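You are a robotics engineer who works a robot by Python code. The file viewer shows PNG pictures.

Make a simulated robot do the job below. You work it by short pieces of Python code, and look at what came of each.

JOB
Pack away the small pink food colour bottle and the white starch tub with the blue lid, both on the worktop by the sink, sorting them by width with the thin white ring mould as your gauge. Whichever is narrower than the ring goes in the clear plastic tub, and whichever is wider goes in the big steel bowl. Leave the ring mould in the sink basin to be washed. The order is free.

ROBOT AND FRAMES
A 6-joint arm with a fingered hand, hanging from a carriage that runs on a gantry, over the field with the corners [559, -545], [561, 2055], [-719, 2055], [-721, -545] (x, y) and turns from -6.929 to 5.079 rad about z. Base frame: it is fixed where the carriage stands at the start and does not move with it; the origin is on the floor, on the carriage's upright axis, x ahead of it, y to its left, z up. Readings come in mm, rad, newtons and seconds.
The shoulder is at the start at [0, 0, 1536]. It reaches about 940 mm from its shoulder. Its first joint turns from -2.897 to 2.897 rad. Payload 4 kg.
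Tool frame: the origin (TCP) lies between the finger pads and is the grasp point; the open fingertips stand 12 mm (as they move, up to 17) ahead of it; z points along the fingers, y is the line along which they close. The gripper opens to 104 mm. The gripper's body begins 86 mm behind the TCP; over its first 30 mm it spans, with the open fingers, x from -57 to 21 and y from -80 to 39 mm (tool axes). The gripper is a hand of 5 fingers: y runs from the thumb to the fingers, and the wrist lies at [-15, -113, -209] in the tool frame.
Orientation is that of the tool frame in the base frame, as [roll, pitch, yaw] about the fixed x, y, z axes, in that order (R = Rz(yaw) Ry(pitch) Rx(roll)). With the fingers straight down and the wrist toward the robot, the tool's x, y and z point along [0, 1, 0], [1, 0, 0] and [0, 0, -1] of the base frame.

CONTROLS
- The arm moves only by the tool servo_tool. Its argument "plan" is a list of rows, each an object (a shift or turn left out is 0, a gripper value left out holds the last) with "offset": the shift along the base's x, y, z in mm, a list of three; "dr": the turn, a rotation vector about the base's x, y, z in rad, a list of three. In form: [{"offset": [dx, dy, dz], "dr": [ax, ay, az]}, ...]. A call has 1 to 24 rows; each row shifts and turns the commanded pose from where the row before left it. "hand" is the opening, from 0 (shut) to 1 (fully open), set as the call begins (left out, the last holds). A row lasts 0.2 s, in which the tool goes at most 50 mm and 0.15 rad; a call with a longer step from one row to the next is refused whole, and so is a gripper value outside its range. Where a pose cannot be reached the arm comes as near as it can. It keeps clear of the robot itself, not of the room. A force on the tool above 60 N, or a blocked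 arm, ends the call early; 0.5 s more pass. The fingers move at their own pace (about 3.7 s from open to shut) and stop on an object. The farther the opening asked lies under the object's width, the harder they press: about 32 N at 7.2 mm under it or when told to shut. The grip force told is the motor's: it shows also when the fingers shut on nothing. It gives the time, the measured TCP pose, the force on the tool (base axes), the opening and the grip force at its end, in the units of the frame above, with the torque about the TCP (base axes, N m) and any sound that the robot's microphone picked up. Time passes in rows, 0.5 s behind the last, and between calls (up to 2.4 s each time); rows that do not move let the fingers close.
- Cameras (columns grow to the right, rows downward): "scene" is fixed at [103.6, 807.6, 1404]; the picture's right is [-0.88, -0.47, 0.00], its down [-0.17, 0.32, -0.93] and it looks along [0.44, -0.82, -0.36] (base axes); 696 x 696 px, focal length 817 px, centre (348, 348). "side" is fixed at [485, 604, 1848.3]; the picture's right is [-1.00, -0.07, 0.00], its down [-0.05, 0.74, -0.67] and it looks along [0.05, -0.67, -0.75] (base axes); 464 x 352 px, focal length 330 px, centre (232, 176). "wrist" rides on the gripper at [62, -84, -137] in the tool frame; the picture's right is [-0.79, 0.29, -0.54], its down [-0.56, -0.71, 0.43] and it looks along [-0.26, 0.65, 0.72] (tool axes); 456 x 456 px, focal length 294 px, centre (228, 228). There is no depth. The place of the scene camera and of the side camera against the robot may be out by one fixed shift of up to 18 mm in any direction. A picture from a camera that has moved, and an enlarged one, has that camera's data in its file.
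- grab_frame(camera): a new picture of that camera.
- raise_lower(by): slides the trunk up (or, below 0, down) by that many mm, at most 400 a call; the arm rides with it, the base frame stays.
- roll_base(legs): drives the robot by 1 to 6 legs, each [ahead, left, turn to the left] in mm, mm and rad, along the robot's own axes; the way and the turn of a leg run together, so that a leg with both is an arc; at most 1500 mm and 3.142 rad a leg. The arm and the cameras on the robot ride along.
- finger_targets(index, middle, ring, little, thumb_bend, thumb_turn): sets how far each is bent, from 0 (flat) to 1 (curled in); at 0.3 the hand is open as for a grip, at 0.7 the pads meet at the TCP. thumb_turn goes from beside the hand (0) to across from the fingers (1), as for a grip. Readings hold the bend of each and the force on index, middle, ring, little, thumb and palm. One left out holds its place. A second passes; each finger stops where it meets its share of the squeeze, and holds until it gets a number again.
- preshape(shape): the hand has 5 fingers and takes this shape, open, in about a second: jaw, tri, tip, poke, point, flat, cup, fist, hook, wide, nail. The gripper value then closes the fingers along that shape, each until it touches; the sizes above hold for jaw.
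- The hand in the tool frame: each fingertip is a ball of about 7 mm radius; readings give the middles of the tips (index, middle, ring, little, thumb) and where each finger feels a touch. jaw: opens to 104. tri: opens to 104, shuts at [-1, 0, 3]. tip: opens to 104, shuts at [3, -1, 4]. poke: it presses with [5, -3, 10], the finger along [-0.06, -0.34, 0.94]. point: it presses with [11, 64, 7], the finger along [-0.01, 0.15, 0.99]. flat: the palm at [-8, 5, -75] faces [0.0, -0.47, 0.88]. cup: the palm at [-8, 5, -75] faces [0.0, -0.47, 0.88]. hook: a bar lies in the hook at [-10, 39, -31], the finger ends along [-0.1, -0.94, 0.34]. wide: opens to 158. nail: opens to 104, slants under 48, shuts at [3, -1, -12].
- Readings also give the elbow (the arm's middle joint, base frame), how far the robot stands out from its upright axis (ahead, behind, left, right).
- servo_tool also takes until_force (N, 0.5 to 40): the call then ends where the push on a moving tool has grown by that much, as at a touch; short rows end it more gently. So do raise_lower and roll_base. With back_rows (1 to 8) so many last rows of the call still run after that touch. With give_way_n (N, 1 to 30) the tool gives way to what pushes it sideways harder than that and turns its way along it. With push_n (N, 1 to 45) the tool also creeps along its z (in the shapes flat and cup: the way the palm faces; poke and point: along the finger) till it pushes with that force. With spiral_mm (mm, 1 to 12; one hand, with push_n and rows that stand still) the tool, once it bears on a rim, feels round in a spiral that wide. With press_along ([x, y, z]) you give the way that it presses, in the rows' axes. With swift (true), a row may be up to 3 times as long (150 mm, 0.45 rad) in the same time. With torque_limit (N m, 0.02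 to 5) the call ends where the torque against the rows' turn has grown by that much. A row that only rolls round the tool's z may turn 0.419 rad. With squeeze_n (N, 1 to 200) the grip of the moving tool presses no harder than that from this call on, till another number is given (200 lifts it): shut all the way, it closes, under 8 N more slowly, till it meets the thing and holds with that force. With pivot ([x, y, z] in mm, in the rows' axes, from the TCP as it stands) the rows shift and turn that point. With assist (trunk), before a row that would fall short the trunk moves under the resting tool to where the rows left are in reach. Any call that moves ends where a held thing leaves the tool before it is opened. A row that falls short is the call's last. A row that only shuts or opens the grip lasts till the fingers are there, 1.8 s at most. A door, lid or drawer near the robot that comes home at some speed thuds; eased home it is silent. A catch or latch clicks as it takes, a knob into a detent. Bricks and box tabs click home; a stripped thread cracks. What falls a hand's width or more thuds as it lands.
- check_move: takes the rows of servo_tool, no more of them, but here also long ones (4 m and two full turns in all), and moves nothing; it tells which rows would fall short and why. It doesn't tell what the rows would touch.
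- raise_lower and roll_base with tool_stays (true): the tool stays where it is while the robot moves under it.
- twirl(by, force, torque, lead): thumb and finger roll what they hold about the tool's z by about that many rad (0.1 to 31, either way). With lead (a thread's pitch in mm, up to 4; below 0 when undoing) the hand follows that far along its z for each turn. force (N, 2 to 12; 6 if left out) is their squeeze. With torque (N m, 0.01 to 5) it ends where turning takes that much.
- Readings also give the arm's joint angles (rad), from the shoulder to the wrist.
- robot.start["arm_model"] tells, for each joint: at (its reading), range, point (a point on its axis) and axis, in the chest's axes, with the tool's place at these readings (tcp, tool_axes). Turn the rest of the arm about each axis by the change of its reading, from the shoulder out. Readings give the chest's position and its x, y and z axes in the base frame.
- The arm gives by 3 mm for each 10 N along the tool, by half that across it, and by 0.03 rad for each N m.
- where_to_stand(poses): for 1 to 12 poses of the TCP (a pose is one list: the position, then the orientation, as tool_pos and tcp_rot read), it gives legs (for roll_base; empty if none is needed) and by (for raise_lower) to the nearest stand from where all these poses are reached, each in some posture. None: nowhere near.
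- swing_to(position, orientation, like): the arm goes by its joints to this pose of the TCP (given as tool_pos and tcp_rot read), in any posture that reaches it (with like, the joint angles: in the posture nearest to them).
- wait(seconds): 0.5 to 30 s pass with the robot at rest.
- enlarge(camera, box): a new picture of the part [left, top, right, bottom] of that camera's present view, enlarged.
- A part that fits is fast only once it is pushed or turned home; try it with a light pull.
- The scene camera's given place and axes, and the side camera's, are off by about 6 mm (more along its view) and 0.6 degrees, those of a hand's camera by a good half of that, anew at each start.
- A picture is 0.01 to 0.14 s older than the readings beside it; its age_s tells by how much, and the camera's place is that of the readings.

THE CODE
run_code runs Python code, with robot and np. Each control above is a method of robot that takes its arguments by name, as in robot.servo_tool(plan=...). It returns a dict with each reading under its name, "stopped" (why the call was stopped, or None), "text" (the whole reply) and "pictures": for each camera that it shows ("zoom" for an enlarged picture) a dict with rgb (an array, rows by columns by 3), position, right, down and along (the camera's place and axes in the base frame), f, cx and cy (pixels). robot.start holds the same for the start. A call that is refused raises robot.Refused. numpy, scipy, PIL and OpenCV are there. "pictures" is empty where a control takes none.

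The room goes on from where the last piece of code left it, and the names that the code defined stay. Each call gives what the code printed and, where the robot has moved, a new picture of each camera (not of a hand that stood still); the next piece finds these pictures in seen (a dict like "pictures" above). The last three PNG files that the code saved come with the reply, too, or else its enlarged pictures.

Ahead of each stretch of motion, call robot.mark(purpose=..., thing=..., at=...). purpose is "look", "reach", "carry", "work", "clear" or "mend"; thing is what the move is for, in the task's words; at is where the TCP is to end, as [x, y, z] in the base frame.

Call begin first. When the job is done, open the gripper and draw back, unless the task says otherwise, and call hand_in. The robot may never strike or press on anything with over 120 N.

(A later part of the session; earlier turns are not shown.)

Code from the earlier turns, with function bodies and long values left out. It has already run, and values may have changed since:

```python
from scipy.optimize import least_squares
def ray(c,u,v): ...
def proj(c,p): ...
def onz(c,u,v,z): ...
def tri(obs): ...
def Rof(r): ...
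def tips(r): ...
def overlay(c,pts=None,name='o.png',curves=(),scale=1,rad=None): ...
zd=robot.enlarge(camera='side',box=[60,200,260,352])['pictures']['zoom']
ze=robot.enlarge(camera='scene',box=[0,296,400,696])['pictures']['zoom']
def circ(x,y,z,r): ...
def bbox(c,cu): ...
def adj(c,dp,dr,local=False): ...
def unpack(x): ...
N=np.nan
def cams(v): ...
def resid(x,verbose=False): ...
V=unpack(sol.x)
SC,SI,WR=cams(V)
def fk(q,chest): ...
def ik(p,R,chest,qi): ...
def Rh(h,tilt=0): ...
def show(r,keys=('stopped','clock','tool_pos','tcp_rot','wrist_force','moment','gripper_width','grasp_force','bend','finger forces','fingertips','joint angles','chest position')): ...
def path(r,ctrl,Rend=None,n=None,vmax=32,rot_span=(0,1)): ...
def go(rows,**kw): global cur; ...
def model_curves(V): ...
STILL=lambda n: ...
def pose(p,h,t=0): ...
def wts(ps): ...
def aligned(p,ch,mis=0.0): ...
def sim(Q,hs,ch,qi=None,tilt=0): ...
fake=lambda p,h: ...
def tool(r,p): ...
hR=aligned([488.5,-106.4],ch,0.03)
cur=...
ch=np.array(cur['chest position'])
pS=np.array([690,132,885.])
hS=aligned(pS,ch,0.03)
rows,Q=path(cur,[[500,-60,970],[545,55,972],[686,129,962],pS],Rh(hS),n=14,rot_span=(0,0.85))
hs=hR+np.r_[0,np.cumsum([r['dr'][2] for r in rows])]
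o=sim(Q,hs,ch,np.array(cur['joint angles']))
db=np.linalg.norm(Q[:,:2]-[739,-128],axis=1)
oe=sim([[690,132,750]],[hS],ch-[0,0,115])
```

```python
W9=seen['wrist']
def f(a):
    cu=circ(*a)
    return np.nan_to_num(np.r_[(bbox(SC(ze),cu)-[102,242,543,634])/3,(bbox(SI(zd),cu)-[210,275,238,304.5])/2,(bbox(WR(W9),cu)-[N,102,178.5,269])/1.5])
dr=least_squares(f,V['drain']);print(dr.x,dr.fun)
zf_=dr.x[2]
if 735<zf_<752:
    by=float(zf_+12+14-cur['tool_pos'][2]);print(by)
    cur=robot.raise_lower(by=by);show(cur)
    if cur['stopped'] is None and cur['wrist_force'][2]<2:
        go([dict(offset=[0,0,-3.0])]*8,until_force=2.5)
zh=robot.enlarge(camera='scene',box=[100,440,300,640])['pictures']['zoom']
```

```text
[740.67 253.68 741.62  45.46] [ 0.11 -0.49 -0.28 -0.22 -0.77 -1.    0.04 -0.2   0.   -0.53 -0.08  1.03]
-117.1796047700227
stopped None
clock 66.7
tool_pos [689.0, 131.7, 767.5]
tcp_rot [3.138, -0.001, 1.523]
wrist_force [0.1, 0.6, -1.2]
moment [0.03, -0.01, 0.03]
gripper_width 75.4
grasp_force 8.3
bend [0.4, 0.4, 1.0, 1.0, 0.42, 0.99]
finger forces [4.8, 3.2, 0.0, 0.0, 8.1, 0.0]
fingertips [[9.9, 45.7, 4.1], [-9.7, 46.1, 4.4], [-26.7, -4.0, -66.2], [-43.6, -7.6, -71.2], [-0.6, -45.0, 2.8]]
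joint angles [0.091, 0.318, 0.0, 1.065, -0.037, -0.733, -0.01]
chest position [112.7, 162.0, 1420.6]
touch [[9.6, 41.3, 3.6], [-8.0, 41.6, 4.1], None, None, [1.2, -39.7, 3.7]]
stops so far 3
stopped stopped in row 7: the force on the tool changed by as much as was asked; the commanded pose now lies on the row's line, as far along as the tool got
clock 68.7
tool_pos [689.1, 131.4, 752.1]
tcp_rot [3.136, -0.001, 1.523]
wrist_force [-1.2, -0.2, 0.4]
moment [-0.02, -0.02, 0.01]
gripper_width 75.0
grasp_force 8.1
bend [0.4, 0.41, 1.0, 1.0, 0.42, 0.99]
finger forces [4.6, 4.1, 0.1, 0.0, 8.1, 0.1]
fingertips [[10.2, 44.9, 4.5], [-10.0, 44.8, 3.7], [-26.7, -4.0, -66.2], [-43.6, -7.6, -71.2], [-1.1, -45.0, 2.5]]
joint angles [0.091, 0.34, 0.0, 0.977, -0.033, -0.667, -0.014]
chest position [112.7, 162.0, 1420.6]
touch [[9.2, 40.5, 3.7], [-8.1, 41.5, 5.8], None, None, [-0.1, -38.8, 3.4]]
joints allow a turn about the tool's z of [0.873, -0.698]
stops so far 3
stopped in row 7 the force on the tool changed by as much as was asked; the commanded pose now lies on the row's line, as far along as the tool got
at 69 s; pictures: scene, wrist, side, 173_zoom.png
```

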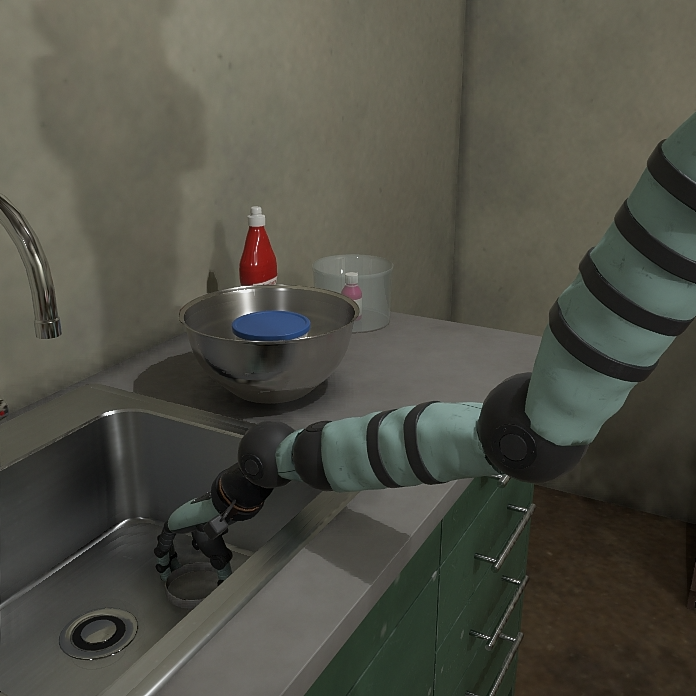

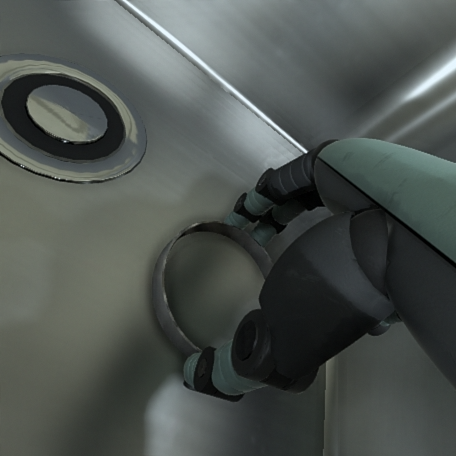

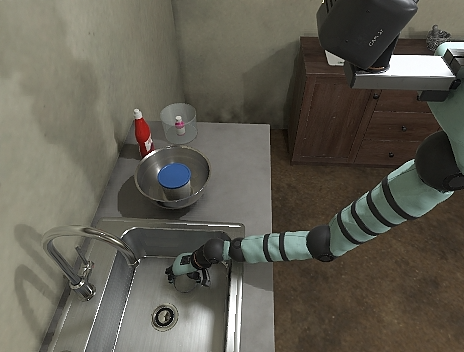

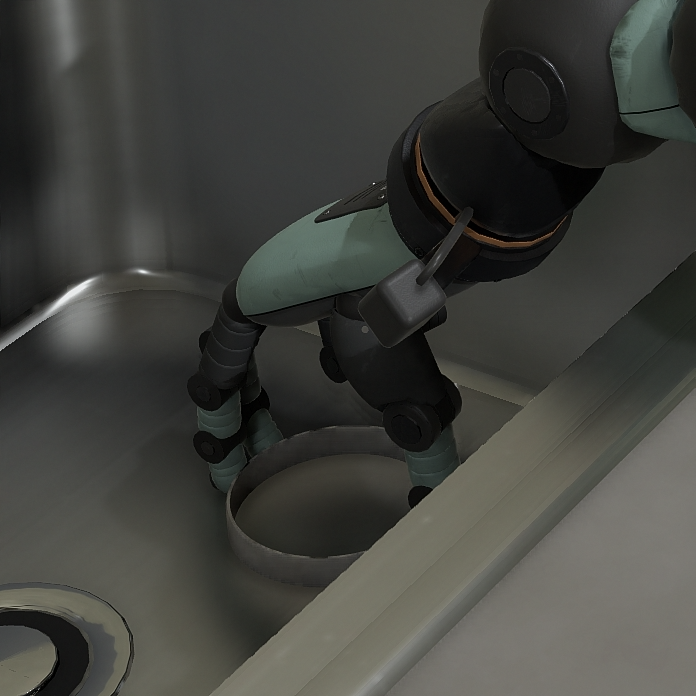

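```python
robot.mark(purpose='clear',thing='thin white ring mould',at=[655,134,975])
go(STILL(1),hand=1.0)
ch=np.array(cur['chest position'])
rows,Q=path(cur,[[689,131.5,900],[655,134,975]],Rh(hS),n=9)
o=sim(Q,[hS]*len(Q),ch,np.array(cur['joint angles']));print(o[:,4],o[:,7].max(),fk(o[-1,:7],ch)[2][3])
if np.abs(o[:,4]).max()<0.9 and o[:,7].max()<1: go(rows)
fs=robot.grab_frame(camera='side')['pictures']['side']
zc2=robot.enlarge(camera='side',box=[105,95,265,216])['pictures']['zoom'];overlay(SI(zc2),[V['red']],'a.png',model_curves(V)[5:],scale=2)
zd2=robot.enlarge(camera='side',box=[110,230,270,351])['pictures']['zoom'];overlay(zd2,None,'b.png',scale=2)
```

```text
stopped None
clock 70.3
tool_pos [689.0, 131.5, 751.9]
tcp_rot [3.138, -0.001, 1.523]
wrist_force [-0.2, -0.1, -0.6]
moment [-0.01, 0.01, 0.01]
gripper_width 104.1
grasp_force 0.0
bend [0.3, 0.3, 0.95, 0.96, 0.3, 0.98]
finger forces [0.0, 0.0, 0.0, 0.0, 0.1, 0.1]
fingertips [[10.8, 57.6, 2.8], [-9.9, 58.4, 4.1], [-25.9, -6.6, -55.8], [-42.1, -10.5, -61.2], [-0.5, -59.6, 2.2]]
joint angles [0.091, 0.34, 0.0, 0.976, -0.035, -0.668, -0.014]
chest position [112.7, 162.0, 1420.6]
mean force [-0.31, 0.17, 0.19]
joints allow a turn about the tool's z of [0.873, -0.698]
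stops so far 3
[-0.03 -0.04 -0.04 -0.05 -0.05 -0.07 -0.1  -0.16 -0.31 -0.46] 3.467666969550875e-12 [ 243.53  139.73 1066.95]
stopped None
clock 72.7
tool_pos [654.4, 134.1, 975.1]
tcp_rot [-3.141, 0.007, 1.521]
wrist_force [-1.2, 0.4, 0.8]
moment [0.03, -0.02, -0.02]
gripper_width 103.6
grasp_force 0.0
bend [0.3, 0.3, 0.95, 0.96, 0.3, 0.98]
finger forces [0.1, 0.1, 0.0, 0.0, 0.0, 0.1]
fingertips [[10.8, 57.6, 2.8], [-9.9, 58.4, 4.1], [-25.9, -6.6, -55.8], [-42.1, -10.5, -61.2], [0.7, -60.1, 2.3]]
joint angles [0.136, 0.251, 0.0, 1.815, -0.302, -1.414, 0.227]
chest position [112.7, 162.0, 1420.6]
joints allow a turn about the tool's z of [0.0, 0.0]
stops so far 3
at 73 s; pictures: scene, wrist, side, a.png, b.png
```

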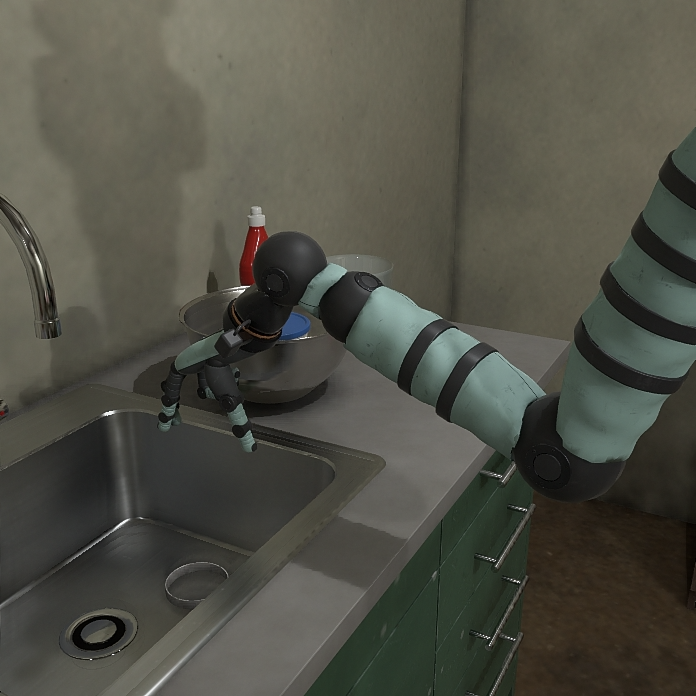

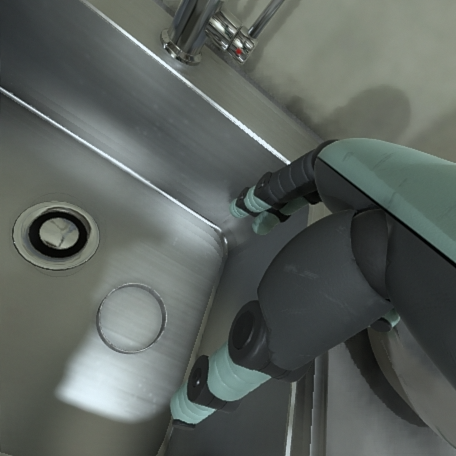

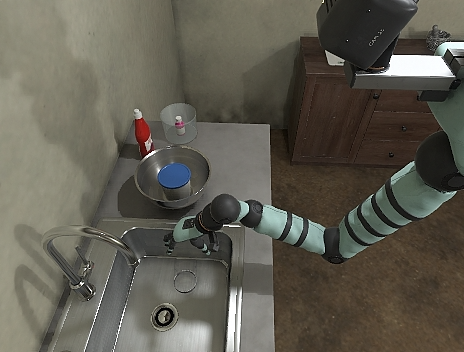

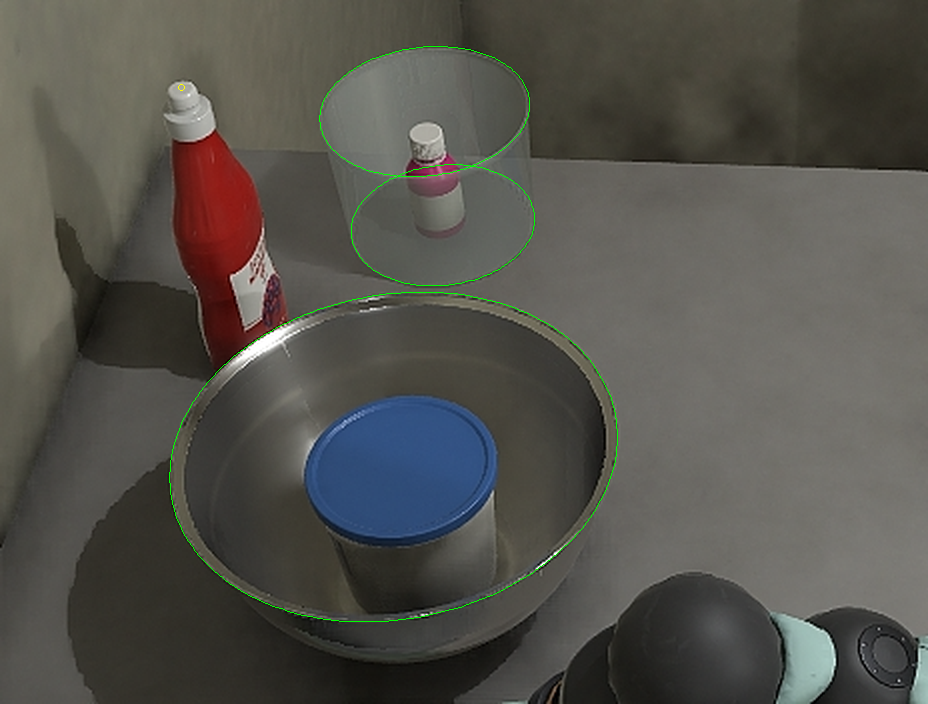

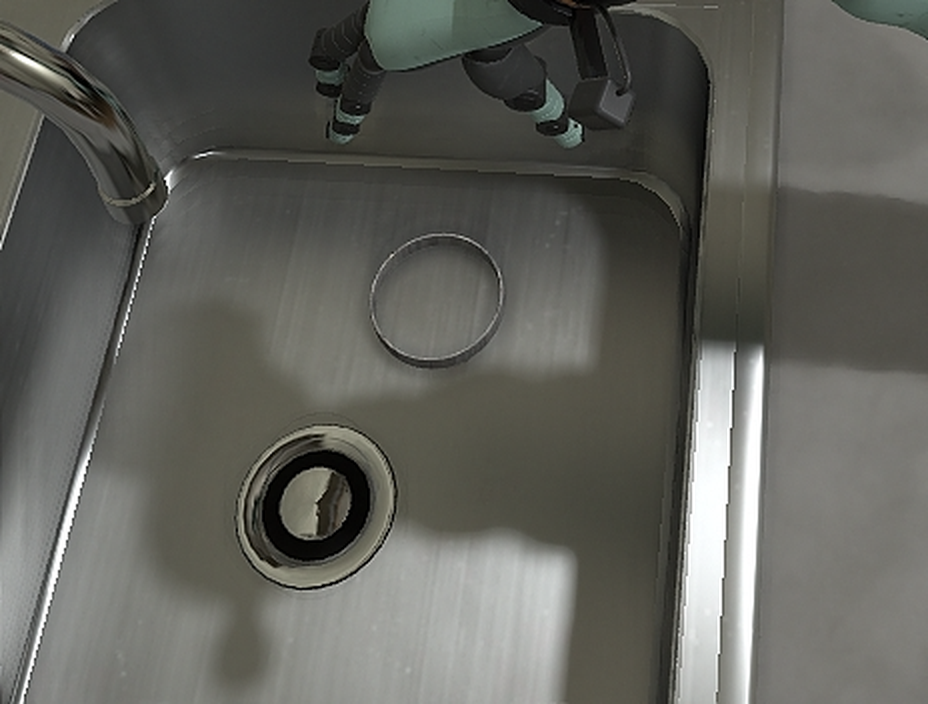

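Request:
hand_in()

```text
Handed in.
```

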